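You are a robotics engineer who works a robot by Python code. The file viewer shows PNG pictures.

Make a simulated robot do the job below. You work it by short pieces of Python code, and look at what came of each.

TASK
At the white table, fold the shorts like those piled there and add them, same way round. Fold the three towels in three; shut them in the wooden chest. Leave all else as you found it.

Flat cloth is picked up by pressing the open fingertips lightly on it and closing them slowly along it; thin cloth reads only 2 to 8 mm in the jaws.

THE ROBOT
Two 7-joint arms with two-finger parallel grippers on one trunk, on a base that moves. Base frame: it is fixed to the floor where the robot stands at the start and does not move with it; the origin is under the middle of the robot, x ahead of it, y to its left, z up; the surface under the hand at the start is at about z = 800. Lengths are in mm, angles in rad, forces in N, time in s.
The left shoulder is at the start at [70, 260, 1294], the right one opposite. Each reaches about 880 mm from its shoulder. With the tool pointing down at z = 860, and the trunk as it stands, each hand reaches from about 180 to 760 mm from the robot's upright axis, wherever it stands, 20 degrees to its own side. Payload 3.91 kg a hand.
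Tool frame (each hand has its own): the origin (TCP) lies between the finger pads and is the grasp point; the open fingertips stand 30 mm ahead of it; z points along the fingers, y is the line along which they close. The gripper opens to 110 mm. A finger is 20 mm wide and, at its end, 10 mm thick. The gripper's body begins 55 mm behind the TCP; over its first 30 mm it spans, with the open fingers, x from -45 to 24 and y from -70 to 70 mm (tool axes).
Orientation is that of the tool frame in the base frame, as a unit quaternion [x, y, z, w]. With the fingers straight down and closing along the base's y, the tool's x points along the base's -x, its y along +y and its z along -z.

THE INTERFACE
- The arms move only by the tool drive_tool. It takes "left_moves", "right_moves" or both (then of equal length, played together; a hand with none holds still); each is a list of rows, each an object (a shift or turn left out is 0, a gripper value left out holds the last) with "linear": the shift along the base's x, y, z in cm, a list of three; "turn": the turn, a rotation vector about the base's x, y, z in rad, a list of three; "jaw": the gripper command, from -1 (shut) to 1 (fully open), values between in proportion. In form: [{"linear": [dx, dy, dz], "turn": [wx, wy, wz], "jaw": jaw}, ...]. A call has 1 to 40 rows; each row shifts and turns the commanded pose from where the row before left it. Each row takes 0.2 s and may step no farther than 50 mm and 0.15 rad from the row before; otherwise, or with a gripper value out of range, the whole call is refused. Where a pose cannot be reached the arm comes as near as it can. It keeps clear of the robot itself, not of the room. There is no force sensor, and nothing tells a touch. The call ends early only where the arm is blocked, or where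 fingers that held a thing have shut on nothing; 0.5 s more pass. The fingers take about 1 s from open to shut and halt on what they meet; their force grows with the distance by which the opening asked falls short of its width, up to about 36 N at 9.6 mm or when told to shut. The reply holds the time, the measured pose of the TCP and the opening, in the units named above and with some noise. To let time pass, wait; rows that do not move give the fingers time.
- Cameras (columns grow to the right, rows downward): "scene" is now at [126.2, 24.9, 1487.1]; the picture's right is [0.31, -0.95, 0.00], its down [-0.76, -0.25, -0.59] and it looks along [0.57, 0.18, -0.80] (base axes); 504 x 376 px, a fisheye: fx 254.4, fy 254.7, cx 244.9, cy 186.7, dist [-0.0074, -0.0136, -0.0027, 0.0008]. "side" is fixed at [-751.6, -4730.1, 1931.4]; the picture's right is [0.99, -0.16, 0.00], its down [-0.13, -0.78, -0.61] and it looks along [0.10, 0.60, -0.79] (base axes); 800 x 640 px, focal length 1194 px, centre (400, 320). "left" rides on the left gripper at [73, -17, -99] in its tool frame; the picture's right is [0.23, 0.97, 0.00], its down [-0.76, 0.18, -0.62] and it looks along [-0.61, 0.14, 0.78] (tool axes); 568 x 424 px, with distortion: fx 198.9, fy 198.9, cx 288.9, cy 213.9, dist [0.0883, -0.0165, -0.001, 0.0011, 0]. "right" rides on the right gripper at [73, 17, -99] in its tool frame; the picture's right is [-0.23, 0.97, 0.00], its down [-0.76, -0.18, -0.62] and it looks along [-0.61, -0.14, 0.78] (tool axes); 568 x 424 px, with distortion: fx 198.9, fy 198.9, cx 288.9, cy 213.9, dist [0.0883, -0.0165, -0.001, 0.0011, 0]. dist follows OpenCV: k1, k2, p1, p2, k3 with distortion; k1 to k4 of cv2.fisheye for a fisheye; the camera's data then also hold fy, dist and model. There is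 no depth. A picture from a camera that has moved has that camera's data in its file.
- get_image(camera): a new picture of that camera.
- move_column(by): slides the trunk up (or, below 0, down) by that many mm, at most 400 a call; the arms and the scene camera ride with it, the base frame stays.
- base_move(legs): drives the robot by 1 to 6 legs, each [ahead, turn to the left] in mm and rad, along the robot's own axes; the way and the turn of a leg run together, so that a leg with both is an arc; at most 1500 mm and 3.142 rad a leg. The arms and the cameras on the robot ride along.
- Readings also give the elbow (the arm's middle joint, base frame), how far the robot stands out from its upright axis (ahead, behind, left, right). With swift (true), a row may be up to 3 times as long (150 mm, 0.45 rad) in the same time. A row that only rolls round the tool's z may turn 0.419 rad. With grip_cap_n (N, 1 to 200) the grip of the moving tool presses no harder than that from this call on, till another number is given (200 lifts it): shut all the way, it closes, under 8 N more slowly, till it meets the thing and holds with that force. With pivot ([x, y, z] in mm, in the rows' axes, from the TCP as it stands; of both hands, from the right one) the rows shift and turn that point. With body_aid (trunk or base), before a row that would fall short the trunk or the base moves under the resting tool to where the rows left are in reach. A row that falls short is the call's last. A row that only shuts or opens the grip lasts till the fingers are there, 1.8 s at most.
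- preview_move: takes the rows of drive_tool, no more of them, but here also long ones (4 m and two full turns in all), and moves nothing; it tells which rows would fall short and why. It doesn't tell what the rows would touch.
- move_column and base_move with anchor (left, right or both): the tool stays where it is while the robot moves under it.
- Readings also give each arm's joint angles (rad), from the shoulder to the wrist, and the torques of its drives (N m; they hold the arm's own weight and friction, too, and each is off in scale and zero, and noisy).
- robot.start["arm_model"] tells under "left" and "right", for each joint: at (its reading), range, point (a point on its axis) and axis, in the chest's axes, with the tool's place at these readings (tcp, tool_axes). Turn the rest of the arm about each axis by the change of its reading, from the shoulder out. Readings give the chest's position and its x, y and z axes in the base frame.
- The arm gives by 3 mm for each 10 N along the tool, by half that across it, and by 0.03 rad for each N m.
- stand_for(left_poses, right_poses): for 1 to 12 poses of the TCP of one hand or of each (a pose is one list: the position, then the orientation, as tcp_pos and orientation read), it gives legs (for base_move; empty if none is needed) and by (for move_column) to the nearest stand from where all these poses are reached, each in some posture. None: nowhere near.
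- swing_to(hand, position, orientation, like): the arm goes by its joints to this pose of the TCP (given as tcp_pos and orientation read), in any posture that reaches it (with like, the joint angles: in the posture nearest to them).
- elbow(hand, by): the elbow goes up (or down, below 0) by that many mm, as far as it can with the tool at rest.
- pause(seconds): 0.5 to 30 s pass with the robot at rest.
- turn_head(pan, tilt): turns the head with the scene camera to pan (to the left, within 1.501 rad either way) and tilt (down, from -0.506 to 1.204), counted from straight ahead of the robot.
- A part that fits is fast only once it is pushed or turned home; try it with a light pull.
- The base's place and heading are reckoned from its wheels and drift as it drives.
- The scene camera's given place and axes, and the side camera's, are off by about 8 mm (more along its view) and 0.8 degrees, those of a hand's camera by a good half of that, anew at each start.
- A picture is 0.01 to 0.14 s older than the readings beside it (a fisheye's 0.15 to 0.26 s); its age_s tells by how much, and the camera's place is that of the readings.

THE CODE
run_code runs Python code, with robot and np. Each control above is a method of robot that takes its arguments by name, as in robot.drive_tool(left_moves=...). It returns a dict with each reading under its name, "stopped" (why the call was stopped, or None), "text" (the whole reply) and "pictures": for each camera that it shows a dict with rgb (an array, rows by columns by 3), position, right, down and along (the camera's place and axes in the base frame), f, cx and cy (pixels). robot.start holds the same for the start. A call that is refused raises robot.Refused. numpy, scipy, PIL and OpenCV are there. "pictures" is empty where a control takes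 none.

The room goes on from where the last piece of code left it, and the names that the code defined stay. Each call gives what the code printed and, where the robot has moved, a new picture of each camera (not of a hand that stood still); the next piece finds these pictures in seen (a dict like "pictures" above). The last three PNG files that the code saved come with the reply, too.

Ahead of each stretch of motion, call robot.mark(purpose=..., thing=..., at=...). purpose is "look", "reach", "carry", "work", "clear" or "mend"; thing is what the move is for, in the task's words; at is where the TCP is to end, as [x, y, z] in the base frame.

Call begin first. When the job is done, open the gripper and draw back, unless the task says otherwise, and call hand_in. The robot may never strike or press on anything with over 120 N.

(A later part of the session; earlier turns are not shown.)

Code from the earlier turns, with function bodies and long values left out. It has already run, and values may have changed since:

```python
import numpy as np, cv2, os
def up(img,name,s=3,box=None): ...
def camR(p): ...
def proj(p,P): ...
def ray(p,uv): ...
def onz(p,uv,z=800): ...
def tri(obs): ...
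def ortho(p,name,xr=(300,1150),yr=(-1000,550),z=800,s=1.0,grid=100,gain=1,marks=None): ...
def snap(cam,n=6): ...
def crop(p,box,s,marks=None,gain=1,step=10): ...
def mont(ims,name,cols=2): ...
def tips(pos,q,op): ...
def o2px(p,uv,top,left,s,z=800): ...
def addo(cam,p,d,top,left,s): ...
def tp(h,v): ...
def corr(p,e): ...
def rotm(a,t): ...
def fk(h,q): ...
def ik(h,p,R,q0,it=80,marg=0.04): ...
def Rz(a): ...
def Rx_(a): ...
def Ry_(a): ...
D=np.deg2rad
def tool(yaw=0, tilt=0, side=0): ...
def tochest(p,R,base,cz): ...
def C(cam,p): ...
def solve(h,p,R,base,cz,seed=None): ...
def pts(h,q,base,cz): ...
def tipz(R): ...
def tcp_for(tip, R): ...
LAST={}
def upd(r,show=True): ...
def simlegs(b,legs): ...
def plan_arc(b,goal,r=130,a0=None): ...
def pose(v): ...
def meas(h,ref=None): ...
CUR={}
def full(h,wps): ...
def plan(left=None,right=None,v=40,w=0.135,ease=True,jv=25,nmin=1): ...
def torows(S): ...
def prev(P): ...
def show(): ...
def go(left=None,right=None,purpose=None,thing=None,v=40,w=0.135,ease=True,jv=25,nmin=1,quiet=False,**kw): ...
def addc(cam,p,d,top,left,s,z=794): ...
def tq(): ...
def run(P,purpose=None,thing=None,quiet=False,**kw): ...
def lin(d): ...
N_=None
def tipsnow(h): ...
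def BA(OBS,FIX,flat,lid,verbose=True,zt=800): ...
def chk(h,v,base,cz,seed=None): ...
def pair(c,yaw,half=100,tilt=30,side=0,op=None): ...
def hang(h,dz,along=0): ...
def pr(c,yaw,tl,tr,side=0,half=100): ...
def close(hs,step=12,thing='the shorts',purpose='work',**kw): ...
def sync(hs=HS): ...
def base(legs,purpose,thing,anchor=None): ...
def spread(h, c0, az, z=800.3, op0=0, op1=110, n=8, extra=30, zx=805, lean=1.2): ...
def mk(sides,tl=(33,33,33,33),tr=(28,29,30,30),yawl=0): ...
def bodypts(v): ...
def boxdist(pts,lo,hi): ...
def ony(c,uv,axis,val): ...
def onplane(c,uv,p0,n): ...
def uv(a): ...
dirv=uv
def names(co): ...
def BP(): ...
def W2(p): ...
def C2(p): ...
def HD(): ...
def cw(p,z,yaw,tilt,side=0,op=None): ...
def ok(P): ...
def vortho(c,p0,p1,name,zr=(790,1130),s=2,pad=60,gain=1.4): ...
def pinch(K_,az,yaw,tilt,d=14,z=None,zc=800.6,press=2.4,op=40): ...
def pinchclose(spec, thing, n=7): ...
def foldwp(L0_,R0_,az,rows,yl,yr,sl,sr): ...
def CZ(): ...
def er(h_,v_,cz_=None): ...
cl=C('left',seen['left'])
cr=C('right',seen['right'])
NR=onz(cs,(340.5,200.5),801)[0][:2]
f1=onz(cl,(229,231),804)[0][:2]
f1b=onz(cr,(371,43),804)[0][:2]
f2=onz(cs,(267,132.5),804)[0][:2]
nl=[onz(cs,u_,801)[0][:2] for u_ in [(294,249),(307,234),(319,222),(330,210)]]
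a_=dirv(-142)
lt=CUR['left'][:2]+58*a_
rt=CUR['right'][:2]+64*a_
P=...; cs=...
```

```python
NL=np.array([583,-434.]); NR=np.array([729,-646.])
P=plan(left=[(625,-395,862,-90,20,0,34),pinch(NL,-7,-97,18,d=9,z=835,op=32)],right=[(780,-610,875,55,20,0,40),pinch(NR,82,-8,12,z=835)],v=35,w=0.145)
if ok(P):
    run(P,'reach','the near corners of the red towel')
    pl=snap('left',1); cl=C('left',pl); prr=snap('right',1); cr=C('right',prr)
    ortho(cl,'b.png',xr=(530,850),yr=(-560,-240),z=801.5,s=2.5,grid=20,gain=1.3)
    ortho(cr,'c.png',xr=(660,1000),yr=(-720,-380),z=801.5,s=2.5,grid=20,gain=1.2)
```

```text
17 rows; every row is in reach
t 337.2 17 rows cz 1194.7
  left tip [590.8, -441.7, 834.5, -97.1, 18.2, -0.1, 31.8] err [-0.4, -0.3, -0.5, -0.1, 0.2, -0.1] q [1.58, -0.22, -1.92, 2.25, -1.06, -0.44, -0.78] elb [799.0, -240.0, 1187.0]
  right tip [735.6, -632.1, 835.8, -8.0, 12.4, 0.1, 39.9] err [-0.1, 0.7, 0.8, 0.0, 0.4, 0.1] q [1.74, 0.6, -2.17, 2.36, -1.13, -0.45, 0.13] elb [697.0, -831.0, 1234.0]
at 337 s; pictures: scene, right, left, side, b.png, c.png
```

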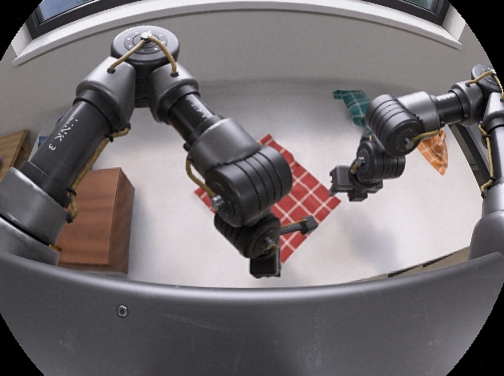

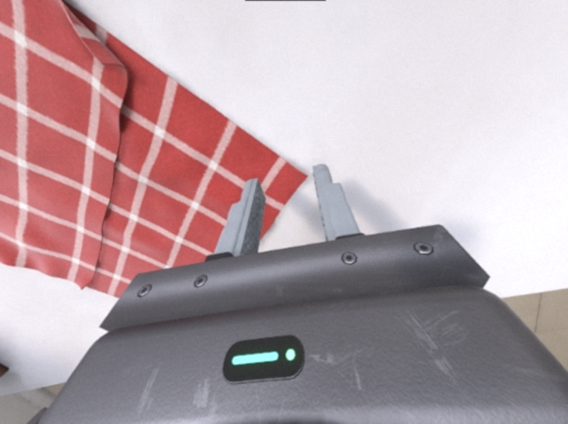

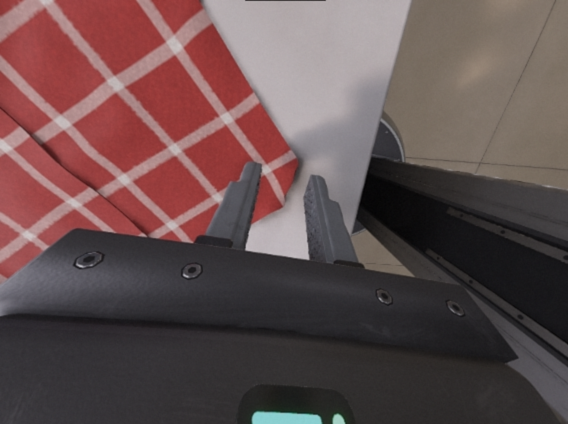

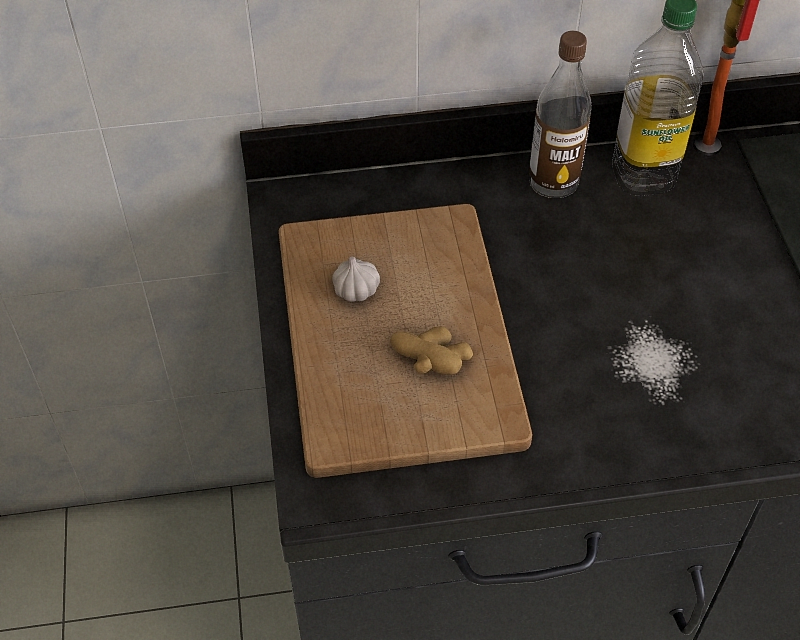

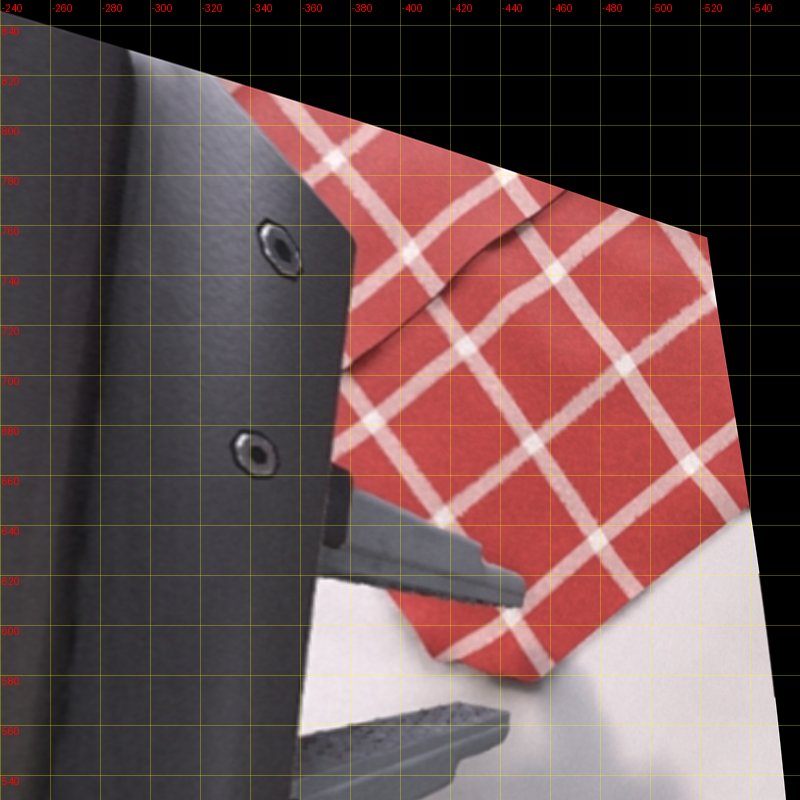

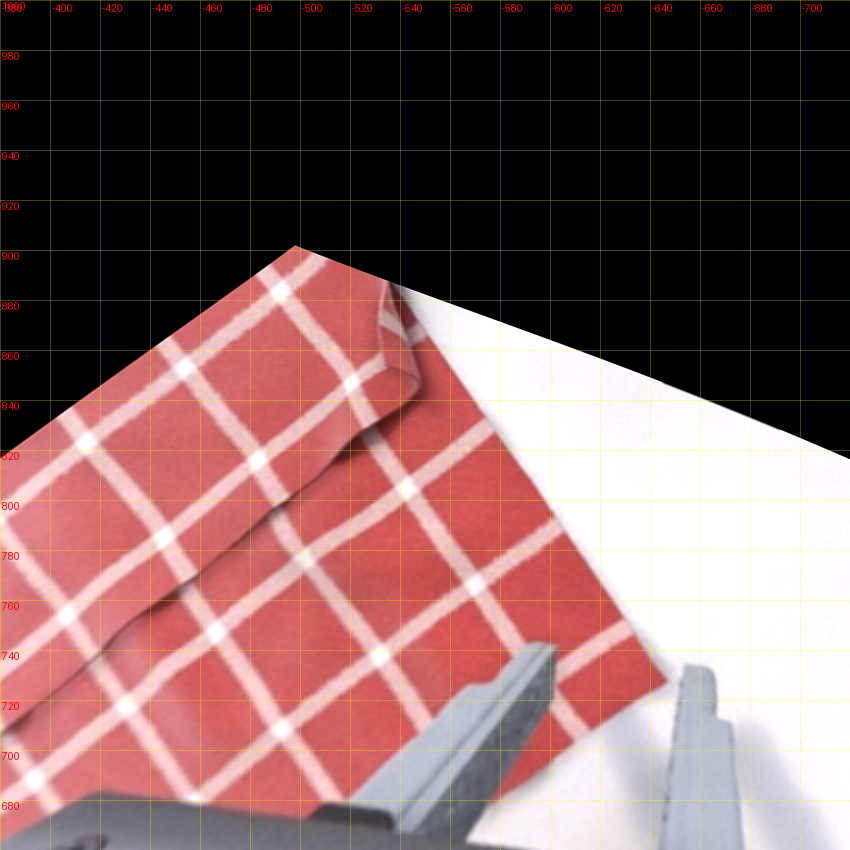

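```python
NL=np.array([582,-433.]); NR=np.array([727.5,-647.])
P=plan(left=[pinch(NL,-7,-97,18,d=9,op=32,zc=801)],right=[pinch(NR,82,-8,12)],v=14)
if ok(P):
    run(P,'reach','the near corners of the red towel')
    pinchclose({'left':-7,'right':82},'the red towel')
    L0_=CUR['left'][:2].copy(); R0_=CUR['right'][:2].copy(); print(L0_,R0_,np.linalg.norm(L0_-R0_))
    a_=dirv(37.5)
    if max(LAST['left_opening'],LAST['right_opening'])<7:
        go(left=[(*(L0_+20*a_),835,-88,22,0,0)],right=[(*(R0_+20*a_),835,-18,0,0,0)],purpose='work',thing='second fold of the red towel',v=20)
```

```text
4 rows; every row is in reach
t 338.3 4 rows cz 1195.1
  left tip [590.0, -441.4, 804.3, -97.0, 18.3, 0.1, 31.8] err [-0.2, -1.0, 2.6, 0.0, 0.3, 0.1] q [1.49, -0.21, -1.98, 2.2, -1.04, -0.51, -0.86] elb [798.0, -236.0, 1155.0]
  right tip [734.1, -632.8, 803.5, -7.8, 12.6, 0.2, 39.5] err [-0.1, 1.0, 3.2, 0.2, 0.6, 0.2] q [1.65, 0.6, -2.18, 2.3, -1.1, -0.53, 0.06] elb [698.0, -834.0, 1203.0]
t 340.2 9 rows cz 1194.7
  left tip [603.1, -443.4, 804.3, -97.1, 18.2, 0.1, 2.4] err [-1.5, -1.2, 2.6, -0.1, 0.2, 0.1] q [1.5, -0.18, -1.97, 2.17, -1.03, -0.48, -0.92] elb [803.0, -225.0, 1156.0]
  right tip [736.5, -615.0, 803.5, -8.0, 12.4, -0.2, 1.8] err [-0.3, 0.5, 3.2, 0.0, 0.4, -0.2] q [1.65, 0.53, -2.17, 2.29, -1.13, -0.52, 0.14] elb [714.0, -812.0, 1203.0]
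[ 604.55293981 -442.15050783] [ 736.76832177 -615.48318157] 218.00257569647314
t 342.0 4 rows cz 1194.6
  left tip [620.4, -431.0, 834.8, -88.0, 22.1, -0.1, 2.4] err [-0.0, -1.0, -0.2, -0.0, 0.1, -0.1] q [1.56, -0.11, -1.93, 2.29, -1.04, -0.55, -0.73] elb [813.0, -201.0, 1178.0]
  right tip [753.5, -602.8, 834.9, -17.9, 0.3, 0.1, 1.8] err [0.8, 0.5, -0.1, 0.1, 0.3, 0.1] q [1.74, 0.52, -2.1, 2.13, -1.11, -0.11, 0.18] elb [713.0, -807.0, 1238.0]
at 342 s; pictures: scene, right, left, side
```

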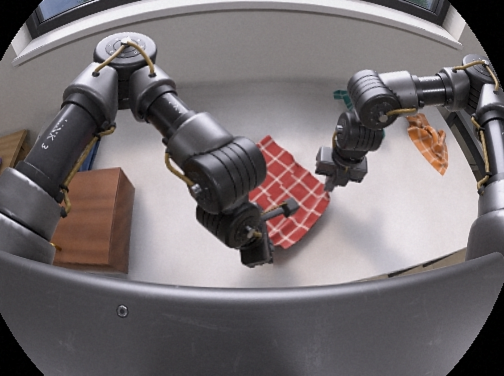

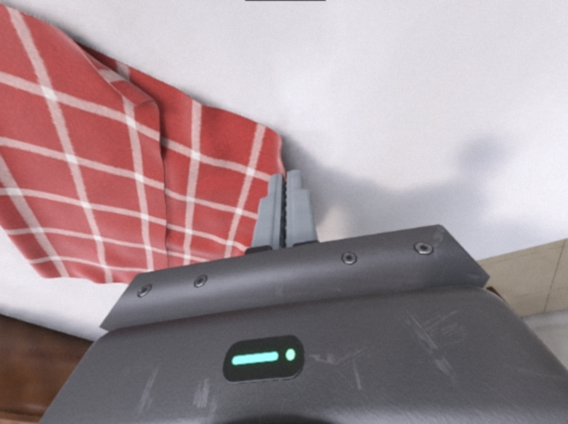

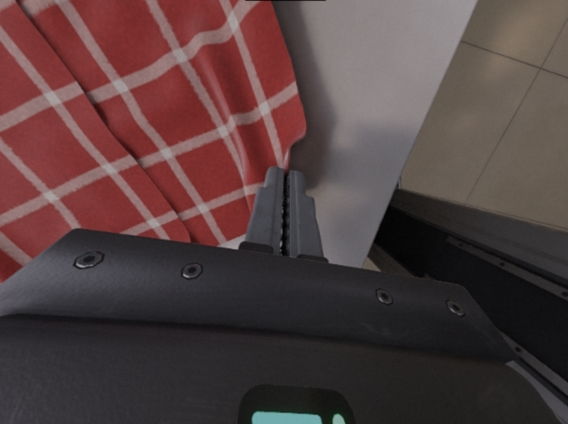

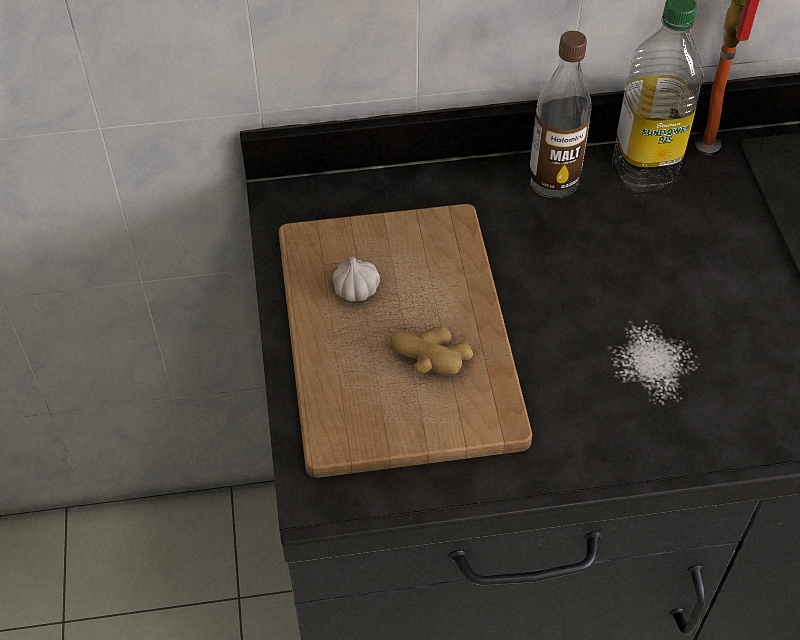

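```python
m_=(L0_+R0_)/2; b_=dirv(127.5)
wl=[];wr=[]
for (s_,z_,hf,tl_,tr_,sd_,dy) in [(60,885,111,34,-18,0,-15),(120,912,113,43,-34,-8,5),(185,872,113,44,-38,-12,22)]:
    wl.append((*(m_+s_*a_+hf*b_),z_,-52.5+dy,tl_,sd_*1.3,0)); wr.append((*(m_+s_*a_-hf*b_),z_,-52.5-dy*0.8,tr_,sd_,0))
P=plan(left=wl,right=wr,v=25)
if ok(P):
    run(P,'work','second fold of the red towel')
    ps=snap('scene',1); cs=C('scene',ps)
    ortho(cs,'a.png',xr=(600,1050),yr=(-650,-200),z=803,s=2,grid=50,gain=1.1)
```

```text
12 rows; left hand would fall short: row 5, 6, 7, 8 (row 5: joint 4 at its end (1 is at the shoulder); short by 6.0 mm and 0.035 rad; another posture of the arm reaches the last pose; with body_aid the robot looks for a place from which the rows are in reach)
left hand would fall short: row 5, 6, 7, 8 (row 5: joint 4 at its end (1 is at the shoulder); short by 6.0 mm and 0.035 rad; another posture of the arm reaches the last pose; with body_aid the robot looks for a place from which the rows are in reach)
at 342 s; pictures: scene, side
```

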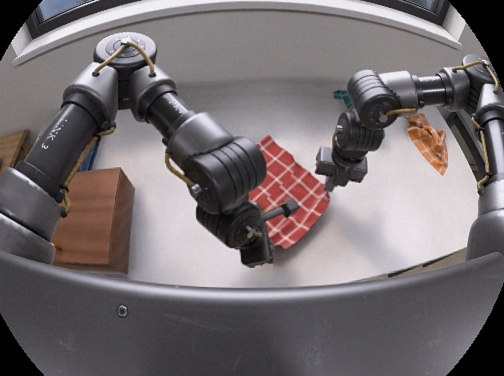

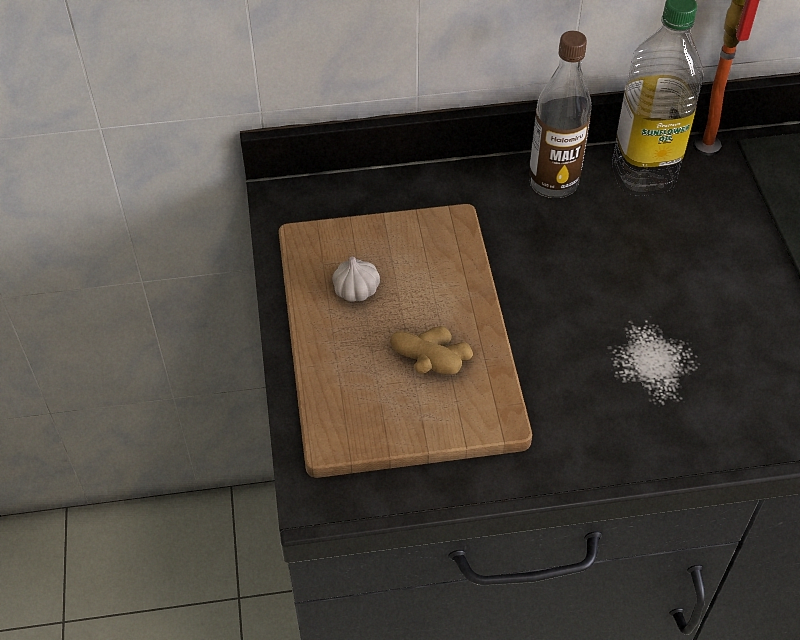

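```python
wl=[];wr=[]
for (s_,z_,hf,yl,tl_,sl,yr,tr_,sr) in [(60,885,111,-74,30,-10,-40,-18,0),(120,910,113,-60,40,-22,-56,-34,-8),(185,872,113,-42,42,-22,-70,-38,-12)]:
    wl.append((*(m_+s_*a_+hf*b_),z_,yl,tl_,sl,0)); wr.append((*(m_+s_*a_-hf*b_),z_,yr,tr_,sr,0))
P=plan(left=wl,right=wr,v=25)
if ok(P):
    run(P,'work','second fold of the red towel')
    ps=snap('scene',1); cs=C('scene',ps)
    ortho(cs,'a.png',xr=(600,1050),yr=(-650,-200),z=803,s=2,grid=50,gain=1.1)
```

```text
12 rows; every row is in reach
t 344.9 12 rows cz 1195.7
  left tip [748.5, -327.5, 871.9, -42.0, 42.0, -21.9, 2.4] err [-0.1, -1.0, -0.1, -0.0, 0.0, 0.1] q [1.24, 0.7, -1.75, 2.44, -0.58, -0.84, -0.9] elb [763.0, 98.0, 1091.0]
  right tip [886.6, -505.5, 871.3, -70.0, -37.7, -11.9, 1.8] err [0.4, 0.3, -0.7, -0.0, 0.3, 0.1] q [1.58, 0.28, -1.95, 1.06, -1.14, 0.87, 0.48] elb [755.0, -723.0, 1186.0]
at 345 s; pictures: scene, right, left, side, a.png
```

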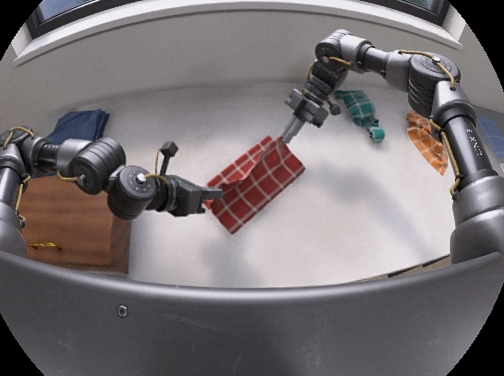

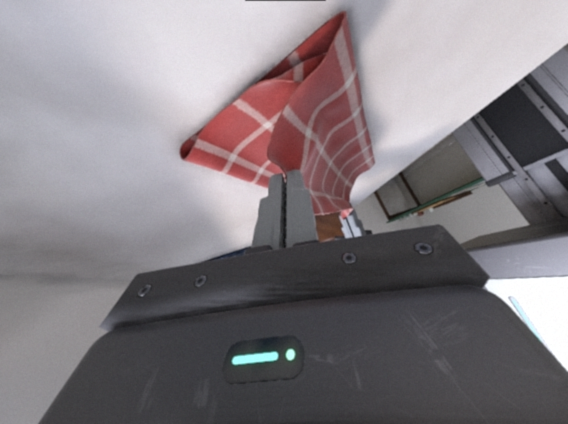

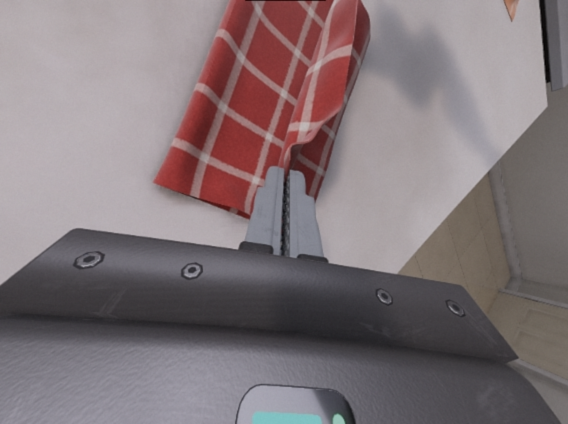

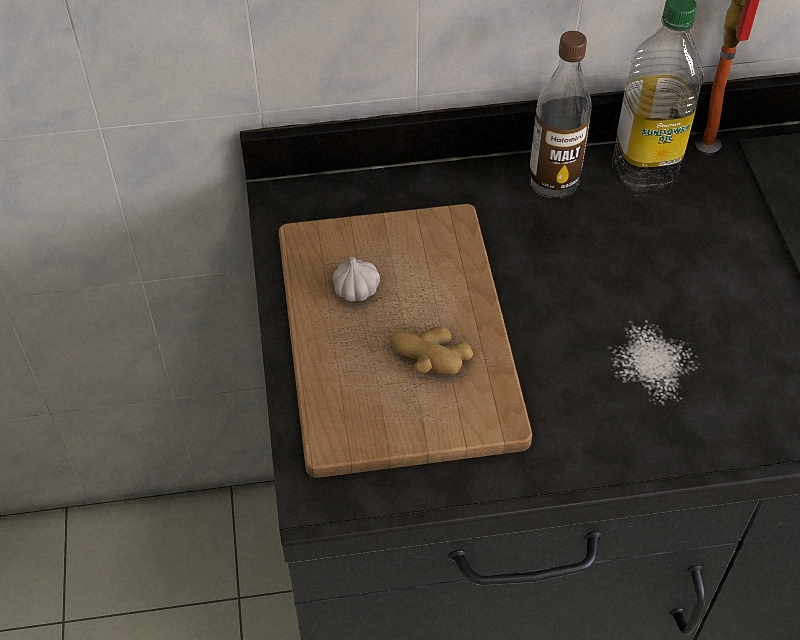

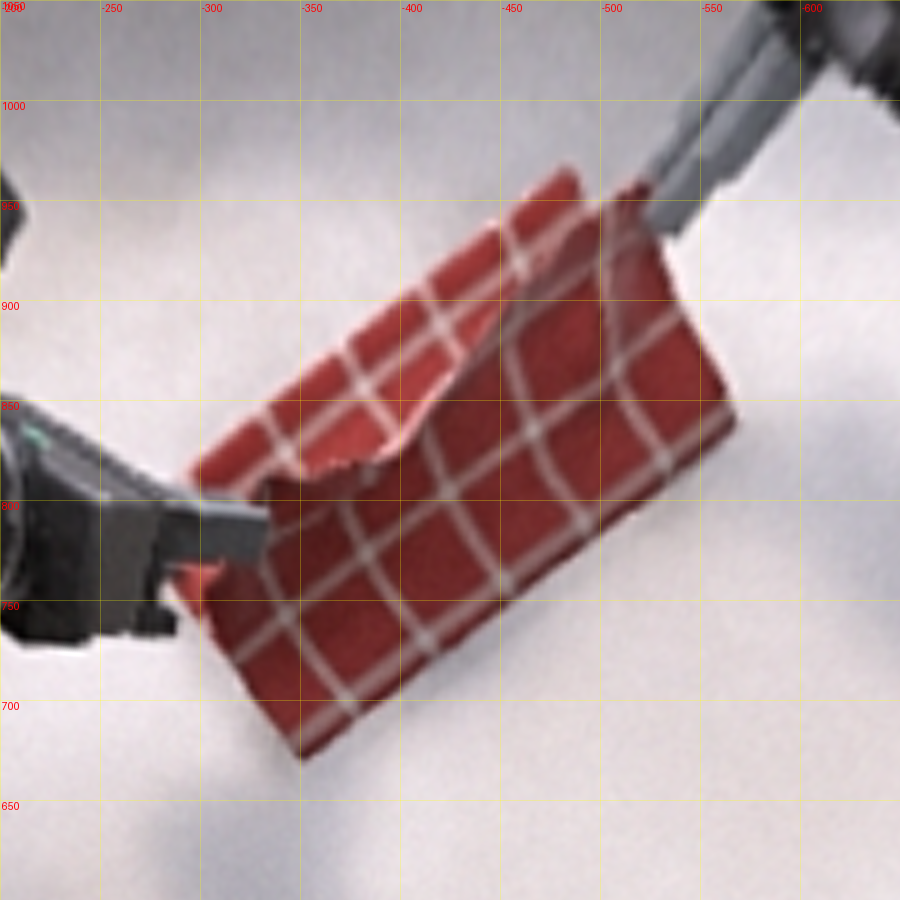

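```python
lt=CUR['left'][:2]+45*a_+2*b_; rt=CUR['right'][:2]+50*a_-2*b_
l5=CUR['left'][:2]+28*a_+2*b_; r5=CUR['right'][:2]+30*a_-2*b_
P=plan(left=[(*l5,850,-42,50,-28,0),(*lt,826,-40,48,-24,0)],right=[(*r5,850,-70,-44,-14,0),(*rt,826,-70,-42,-12,0)],v=20)
print(bodypts((*lt,826,-40,48,-24,0))[:,2].min())
if ok(P):
    run(P,'work','second fold of the red towel')
    ps=snap('scene',1); cs=C('scene',ps)
    ortho(cs,'a.png',xr=(600,1050),yr=(-650,-200),z=805,s=2,grid=50,gain=1.1)
```

```text
818.9369931095933
5 rows; every row is in reach
t 347.1 5 rows cz 1195.7
  left tip [784.0, -298.2, 826.1, -40.2, 48.1, -23.9, 2.4] err [0.9, -0.7, 0.1, -0.2, 0.1, 0.1] q [0.89, 0.87, -1.6, 2.29, -0.2, -0.7, -1.45] elb [685.0, 156.0, 1026.0]
  right tip [927.9, -476.9, 826.4, -70.1, -41.8, -11.7, 1.8] err [0.8, 0.1, 0.4, -0.1, 0.2, 0.3] q [1.48, 0.02, -2.26, 0.59, -0.94, 1.24, 0.45] elb [769.0, -632.0, 1140.0]
at 347 s; pictures: scene, right, left, side, a.png
```

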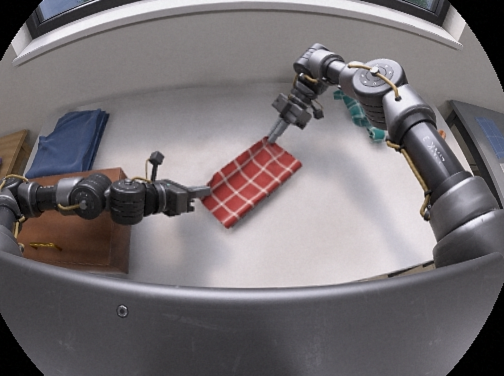

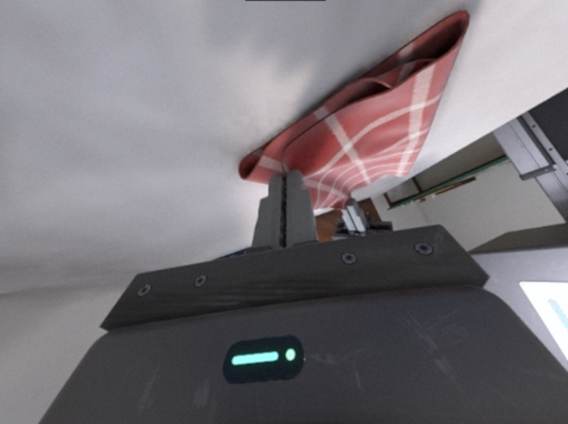

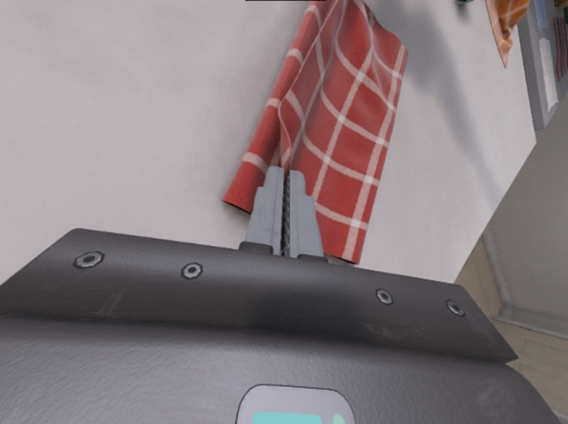

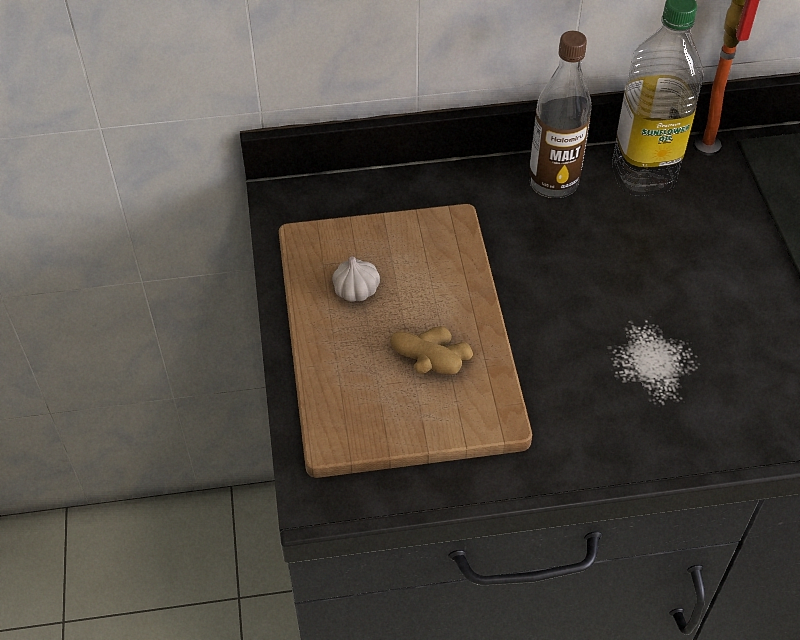

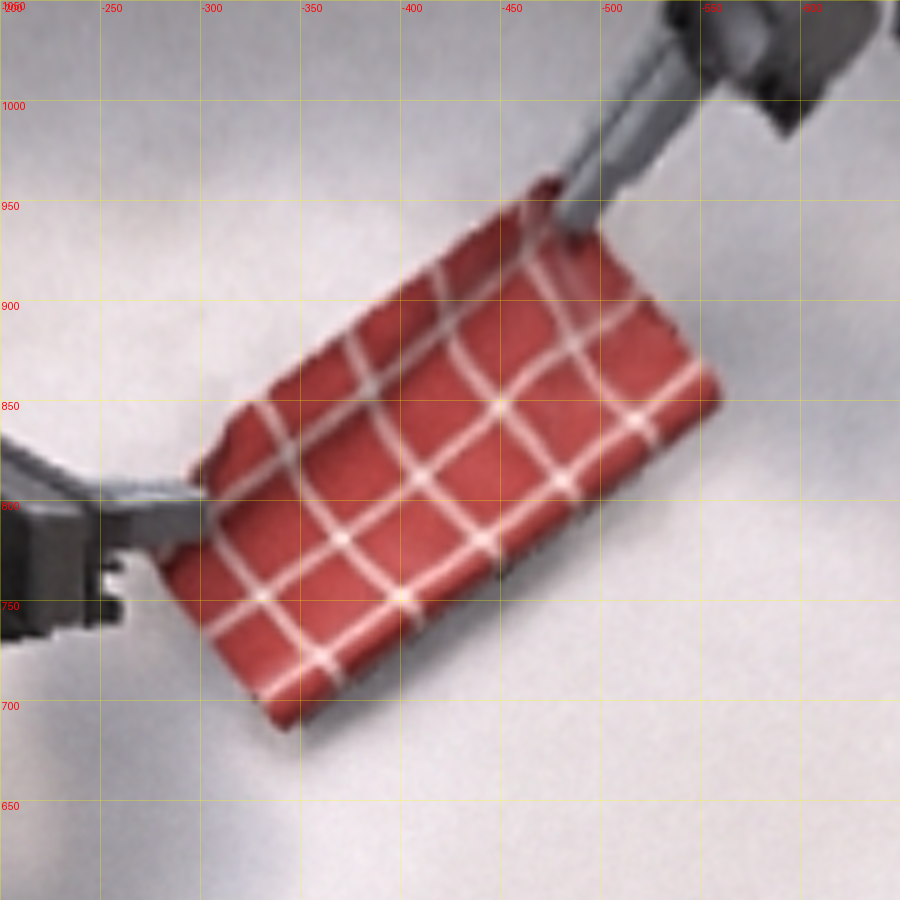

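```python
lt=CUR['left'][:2]-5*a_; rt=CUR['right'][:2]-5*a_
ol=dirv(58); or_=dirv(15)
P=plan(left=[(*lt,819,-38,42,-16,0),(*(lt+10*ol),818,-34,36,-6,22),(*(lt+34*ol),818,-30,30,0,30),(*(lt+40*ol),870,-20,20,0,50)],
       right=[(*rt,819,-72,-34,-8,0),(*(rt+10*or_),818,-74,-28,-3,22),(*(rt+34*or_),818,-76,-20,0,30),(*(rt+36*or_),870,-85,-5,0,50)],v=22,jv=12)
if ok(P):
    run(P,'clear','the red towel')
    ps=snap('scene',1); cs=C('scene',ps)
    ortho(cs,'a.png',xr=(600,1050),yr=(-650,-200),z=805,s=2,grid=50,gain=1.1)
```

```text
9 rows; every row is in reach
t 349.4 9 rows cz 1197.0
  left tip [800.9, -267.3, 869.6, -20.2, 20.2, -0.2, 50.4] err [0.5, -0.7, -0.4, -0.2, 0.2, -0.2] q [1.74, 0.27, -2.01, 2.31, -1.22, -0.48, 0.18] elb [825.0, -55.0, 1248.0]
  right tip [958.8, -470.2, 870.1, -85.1, -4.7, 0.4, 49.7] err [0.9, 0.5, 0.1, -0.1, 0.3, 0.4] q [1.65, 0.04, -1.91, 1.06, -1.24, 0.28, 0.86] elb [772.0, -635.0, 1216.0]
at 349 s; pictures: scene, right, left, side, a.png
```

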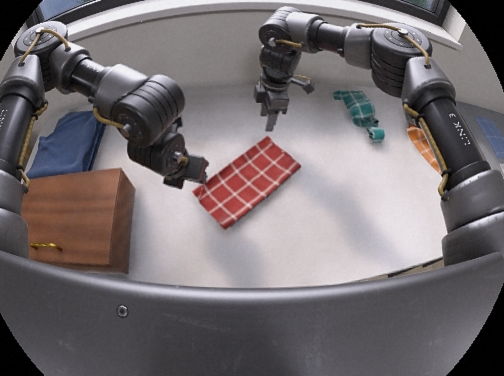

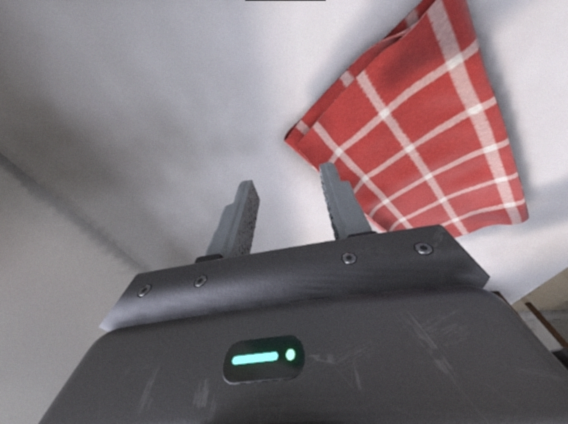

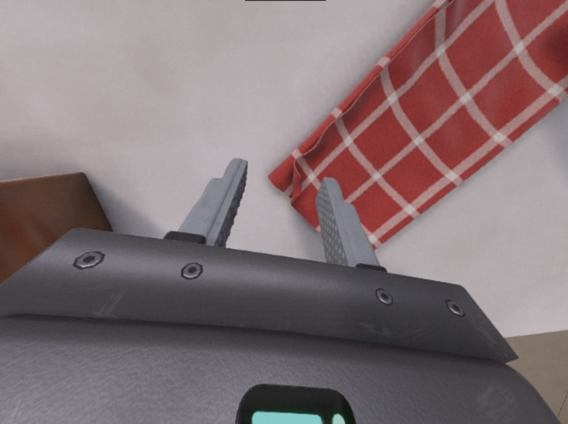

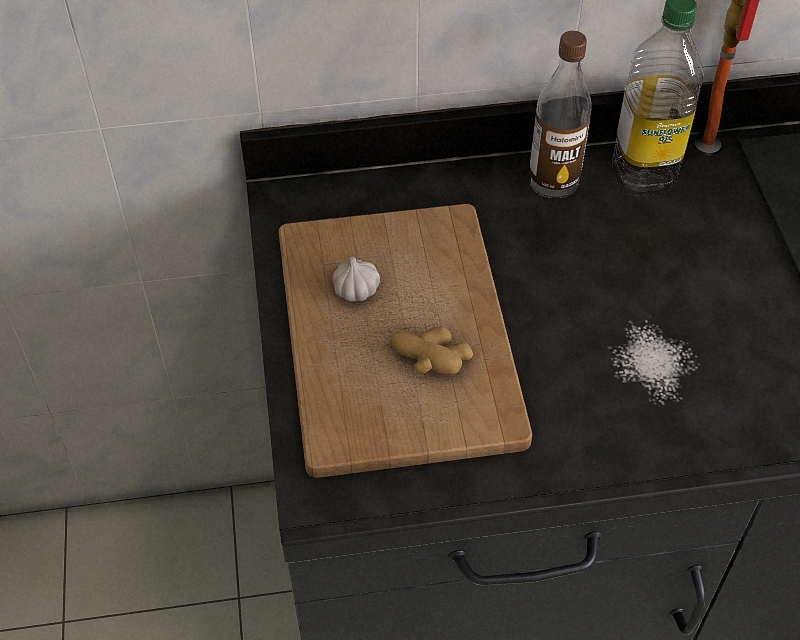

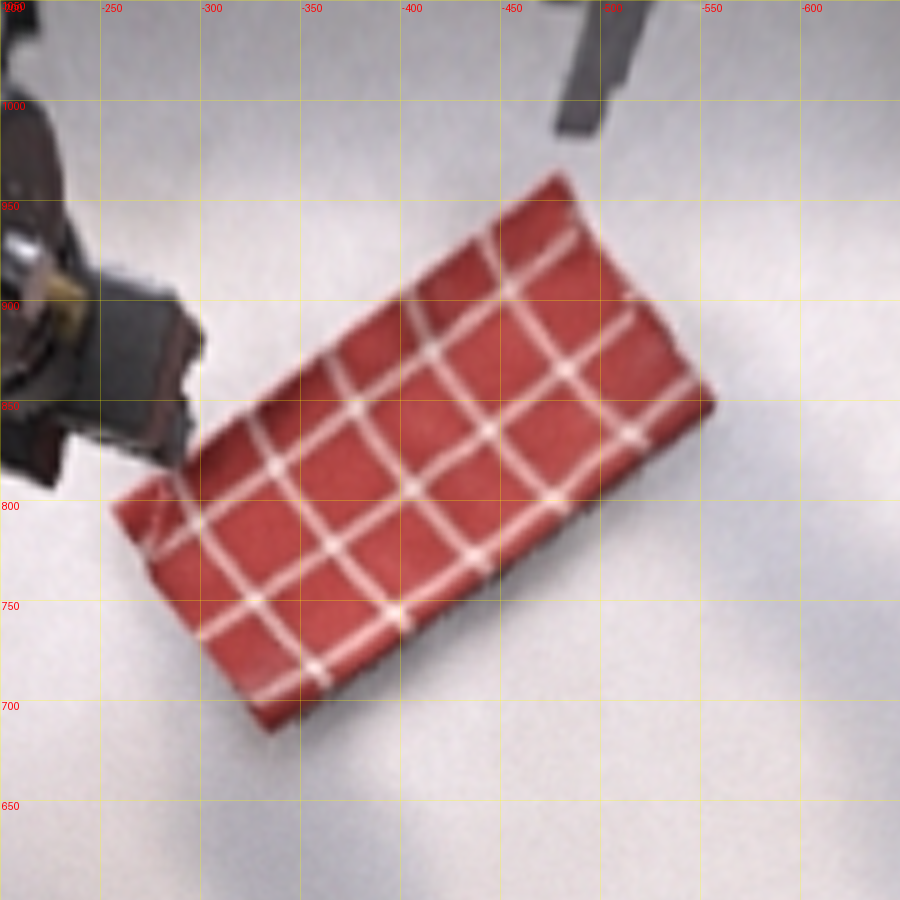

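```python
psR=snap('scene',3); csR=C('scene',psR)
ortho(csR,'a.png',xr=(540,880),yr=(-130,330),z=906,s=2,grid=20,gain=1.3)
crop(psR,(20,225,80,265),14,gain=1.3).save('b.png')
clR=C('left',seen['left']); crR=C('right',seen['right'])
ortho(clR,'c.png',xr=(700,900),yr=(-400,-220),z=805,s=4,grid=10,gain=1.4)
Rm=tool(-90,30,50); Rm=Rm.as_matrix() if hasattr(Rm,'as_matrix') else Rm; print(np.round(Rm,3))
```

```text
[[-0.383 -0.643  0.663]
 [-0.866 -0.    -0.5  ]
 [ 0.321 -0.766 -0.557]]
at 349 s; pictures: a.png, b.png, c.png
```

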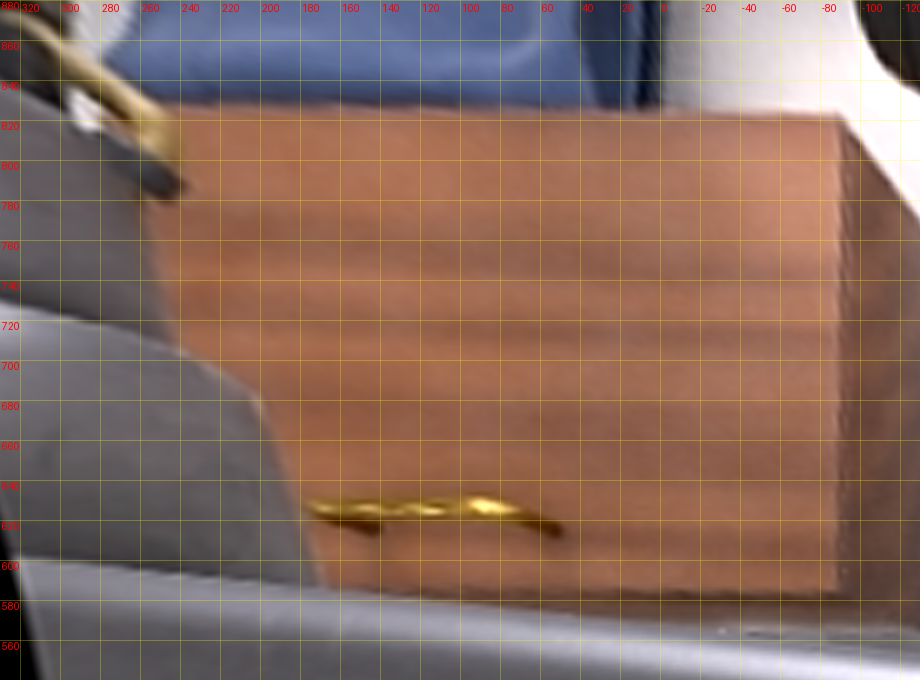

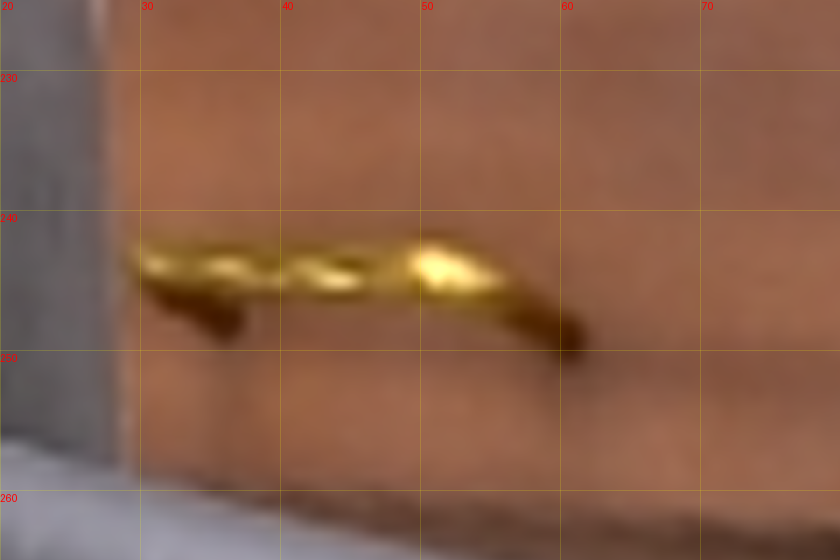

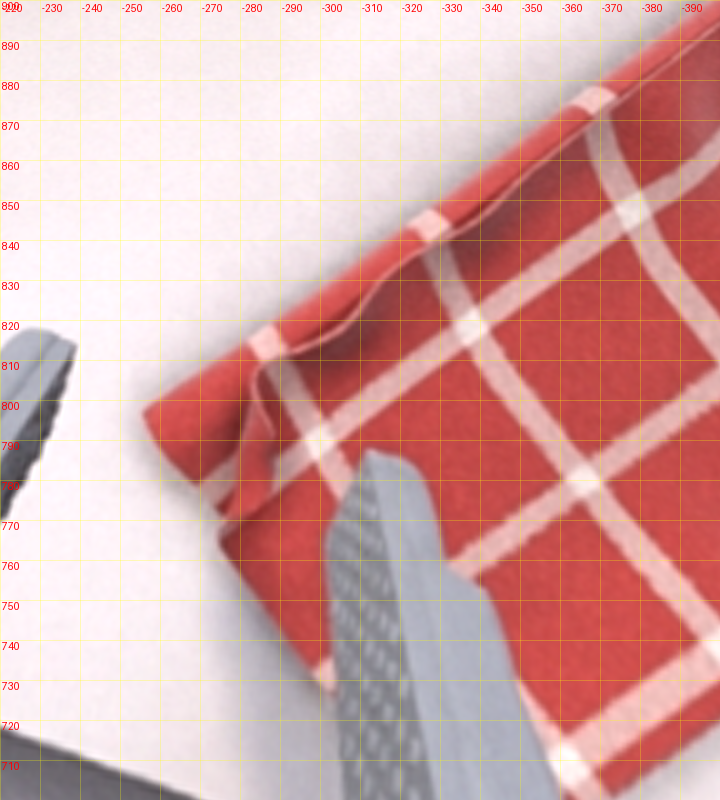

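```python
print(psR['position'])
HG=np.array([827,895.]); BAR=np.array([615,945.])
def barpos(al):
    d_=BAR-HG; c_,s_=np.cos(D(al)),np.sin(D(al))
    return HG+np.array([c_*d_[0]+s_*d_[1],-s_*d_[0]+c_*d_[1]])
def Rmat(yaw,tilt,side):
    R_=tool(yaw,tilt,side); return R_.as_matrix() if hasattr(R_,'as_matrix') else R_
def lidwp(al,psi,phi,y=97,depth=14,op=None):
    p_=barpos(al); t_=np.array([p_[0],y,p_[1]])+depth*Rmat(-90,psi,phi)[:,2]
    return (*t_,-90,psi,phi,op)
for cz_ in (1195,1245,1295):
    for psi in (0,15,30):
        for p0 in (15,35):
            print(cz_,psi,p0,[er('left',lidwp(al,psi,p0*(1-al/100)),cz_) for al in (0,20,40,60,80,100,110)])
```

```text
[ 473.9 -353.6 1381.8]
1195 0 15 [67, 111, 55, 31, 2, 0, 0]
1195 0 35 [73, 68, 75, 30, 0, 0, 0]
1195 15 15 [17, 5, 0, 36, 0, 0, 0]
1195 15 35 [30, 26, 0, 39, 0, 0, 0]
1195 30 15 [0, 0, 0, 37, 0, 0, 0]
1195 30 35 [8, 0, 0, 0, 0, 0, 0]
1245 0 15 [45, 82, 49, 19, 0, 0, 0]
1245 0 35 [52, 73, 73, 22, 0, 0, 0]
1245 15 15 [4, 4, 0, 45, 0, 0, 0]
1245 15 35 [9, 21, 0, 34, 0, 0, 0]
1245 30 15 [0, 0, 0, 0, 0, 0, 0]
1245 30 35 [7, 0, 0, 0, 0, 0, 0]
1295 0 15 [24, 42, 37, 5, 0, 0, 0]
1295 0 35 [24, 52, 38, 10, 0, 0, 0]
1295 15 15 [0, 0, 0, 10, 0, 0, 0]
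1295 15 35 [0, 9, 0, 0, 0, 0, 0]
1295 30 15 [0, 0, 0, 0, 0, 0, 0]
1295 30 35 [0, 5, 0, 0, 0, 0, 0]
at 349 s; pictures: none, as the robot has not moved
```

```python
robot.mark(purpose='reach',thing='the handle of the wooden chest',at=[600,120,1000])
upd(robot.move_column(by=55),False); sync()
w0=np.array(lidwp(0,30,15,op=44),float); zt_=Rmat(-90,30,15)[:,2]
pre=w0.copy(); pre[:3]-=62*zt_
P=plan(left=[(760,-150,1000,-50,25,3,44),(660,50,1020,-80,30,12,44),tuple(pre)],v=42)
if ok(P):
    run(P,'reach','the handle of the wooden chest')
    pl=snap('left',2); cl=C('left',pl); ps=snap('scene',1); cs=C('scene',ps)
    crop(pl,(180,60,400,260),4,gain=1.4).save('a.png')
```

```text
14 rows; left hand would fall short: row 3, 4, 5, 6, 7, 8, 9, 10, 11, 12, 13, 14 (row 3: joint 3, 4 at its end (1 is at the shoulder); short by 9.0 mm and 0.035 rad; another posture of the arm reaches the last pose; with body_aid the robot looks for a place from which the rows are in reach)
left hand would fall short: row 3, 4, 5, 6, 7, 8, 9, 10, 11, 12, 13, 14 (row 3: joint 3, 4 at its end (1 is at the shoulder); short by 9.0 mm and 0.035 rad; another posture of the arm reaches the last pose; with body_aid the robot looks for a place from which the rows are in reach)
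at 351 s; pictures: scene, right, left, side
```

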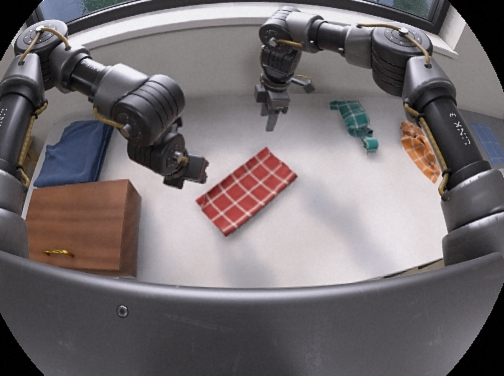

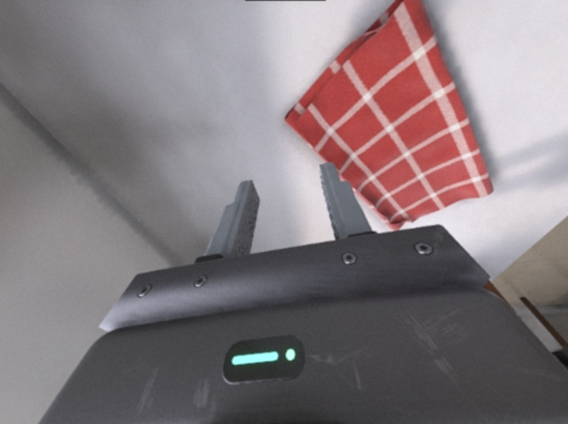

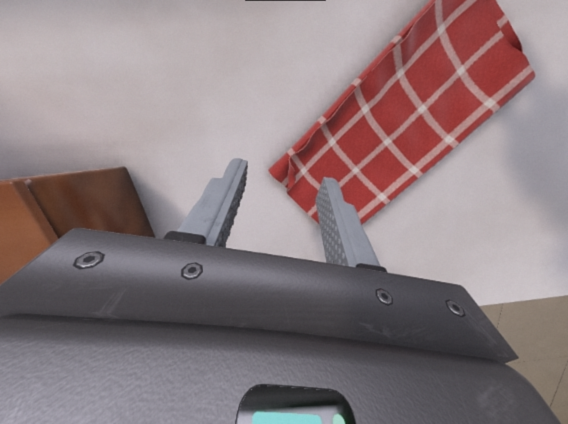

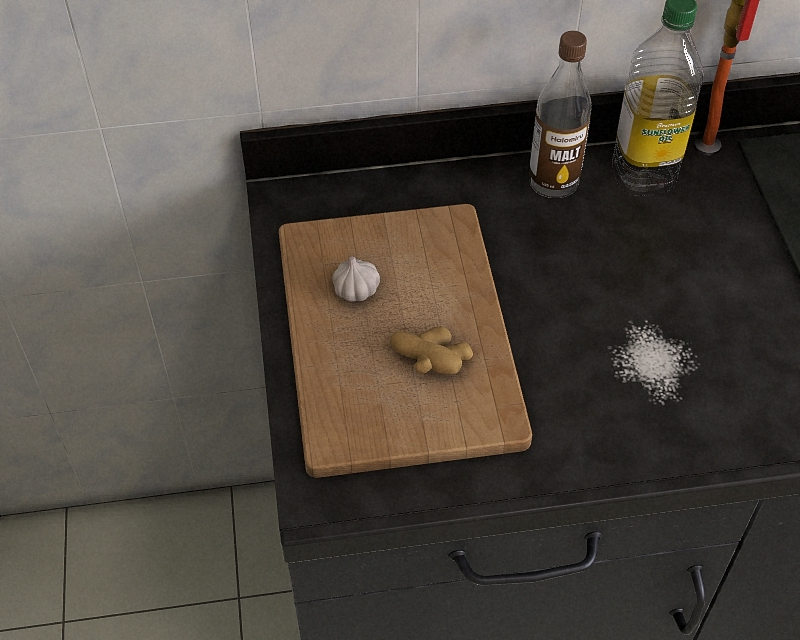

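```python
def rotb(v_,dh):
    b0=BP(); c_,s_=np.cos(dh),np.sin(dh); d_=np.array(v_[:2],float)-b0[:2]
    return (b0[0]+c_*d_[0]-s_*d_[1],b0[1]+s_*d_[0]+c_*d_[1],v_[2],v_[3]+np.degrees(dh),*v_[4:])
dh=0.44; Bn=(BP()[0],BP()[1],BP()[2]+dh)
print([int(chk('left',np.array([*lidwp(al,ps_,ph_)[:6],0.]),Bn,1250)[0]) for al,ps_,ph_ in [(0,20,20),(30,20,12),(60,18,0),(90,12,-10),(110,10,-15)]])
print([int(chk(h_,np.array(v_,float),Bn,1250)[0]) for h_,v_ in [('left',pinch((797,-256),-98,-8,15,d=20)),('right',pinch((963,-480),172,-98,0,d=20)),('right',pinch((963,-480),172,-98,-15,d=20))]])
w0=np.array(lidwp(0,20,20,op=44),float); zt_=Rmat(-90,20,20)[:,2]; pre=w0.copy(); pre[:3]-=60*zt_
tg=rotb(pre,-dh); print(np.round(tg))
P=plan(left=[(800,-170,975,-60,20,8,44),tg],v=42)
if ok(P):
    run(P,'reach','the handle of the wooden chest')
    base([[0,dh]],'reach','the handle of the wooden chest'); show()
    pl=snap('left',2); cl=C('left',pl); ps=snap('scene',1); cs=C('scene',ps)
    crop(pl,(180,60,400,260),4,gain=1.4).save('a.png')
```

```text
[0, 0, 0, 9, 24]
[0, 0, 0]
[ 770.  -36.  986. -115.   20.   20.   44.]
14 rows; every row is in reach
t 353.8 14 rows cz 1249.2
  left tip [770.0, -35.9, 986.3, -115.0, 20.1, 20.5, 44.4] err [0.2, 0.0, 0.7, 0.2, 0.1, 0.5] q [1.81, 1.45, -1.84, 2.35, -1.04, 0.11, -2.62] elb [566.0, 272.0, 1259.0]
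  right tip [958.6, -470.4, 924.8, -85.1, -4.7, 0.2, 49.7] err [-0.3, 0.4, 0.5, 0.0, 0.0, 0.0] q [1.66, 0.04, -1.92, 1.07, -1.24, 0.29, 0.87] elb [772.0, -636.0, 1271.0]
t 355.9 base [355.0, -338.0, 0.321] stopped None []
  left tip [604.8, 110.9, 986.2, -90.4, 20.1, 20.4, 44.4] err [0.0, 0.0, 0.0, 0.0, 0.0, 0.0] q [1.81, 1.45, -1.84, 2.35, -1.04, 0.11, -2.61] elb [292.0, 305.0, 1259.0]
  right tip [957.2, -205.8, 925.2, -60.5, -4.7, 0.3, 49.7] err [0.0, 0.0, 0.0, 0.0, 0.0, 0.0] q [1.66, 0.04, -1.92, 1.07, -1.24, 0.29, 0.87] elb [857.0, -434.0, 1271.0]
at 356 s; pictures: scene, right, left, side, a.png
```

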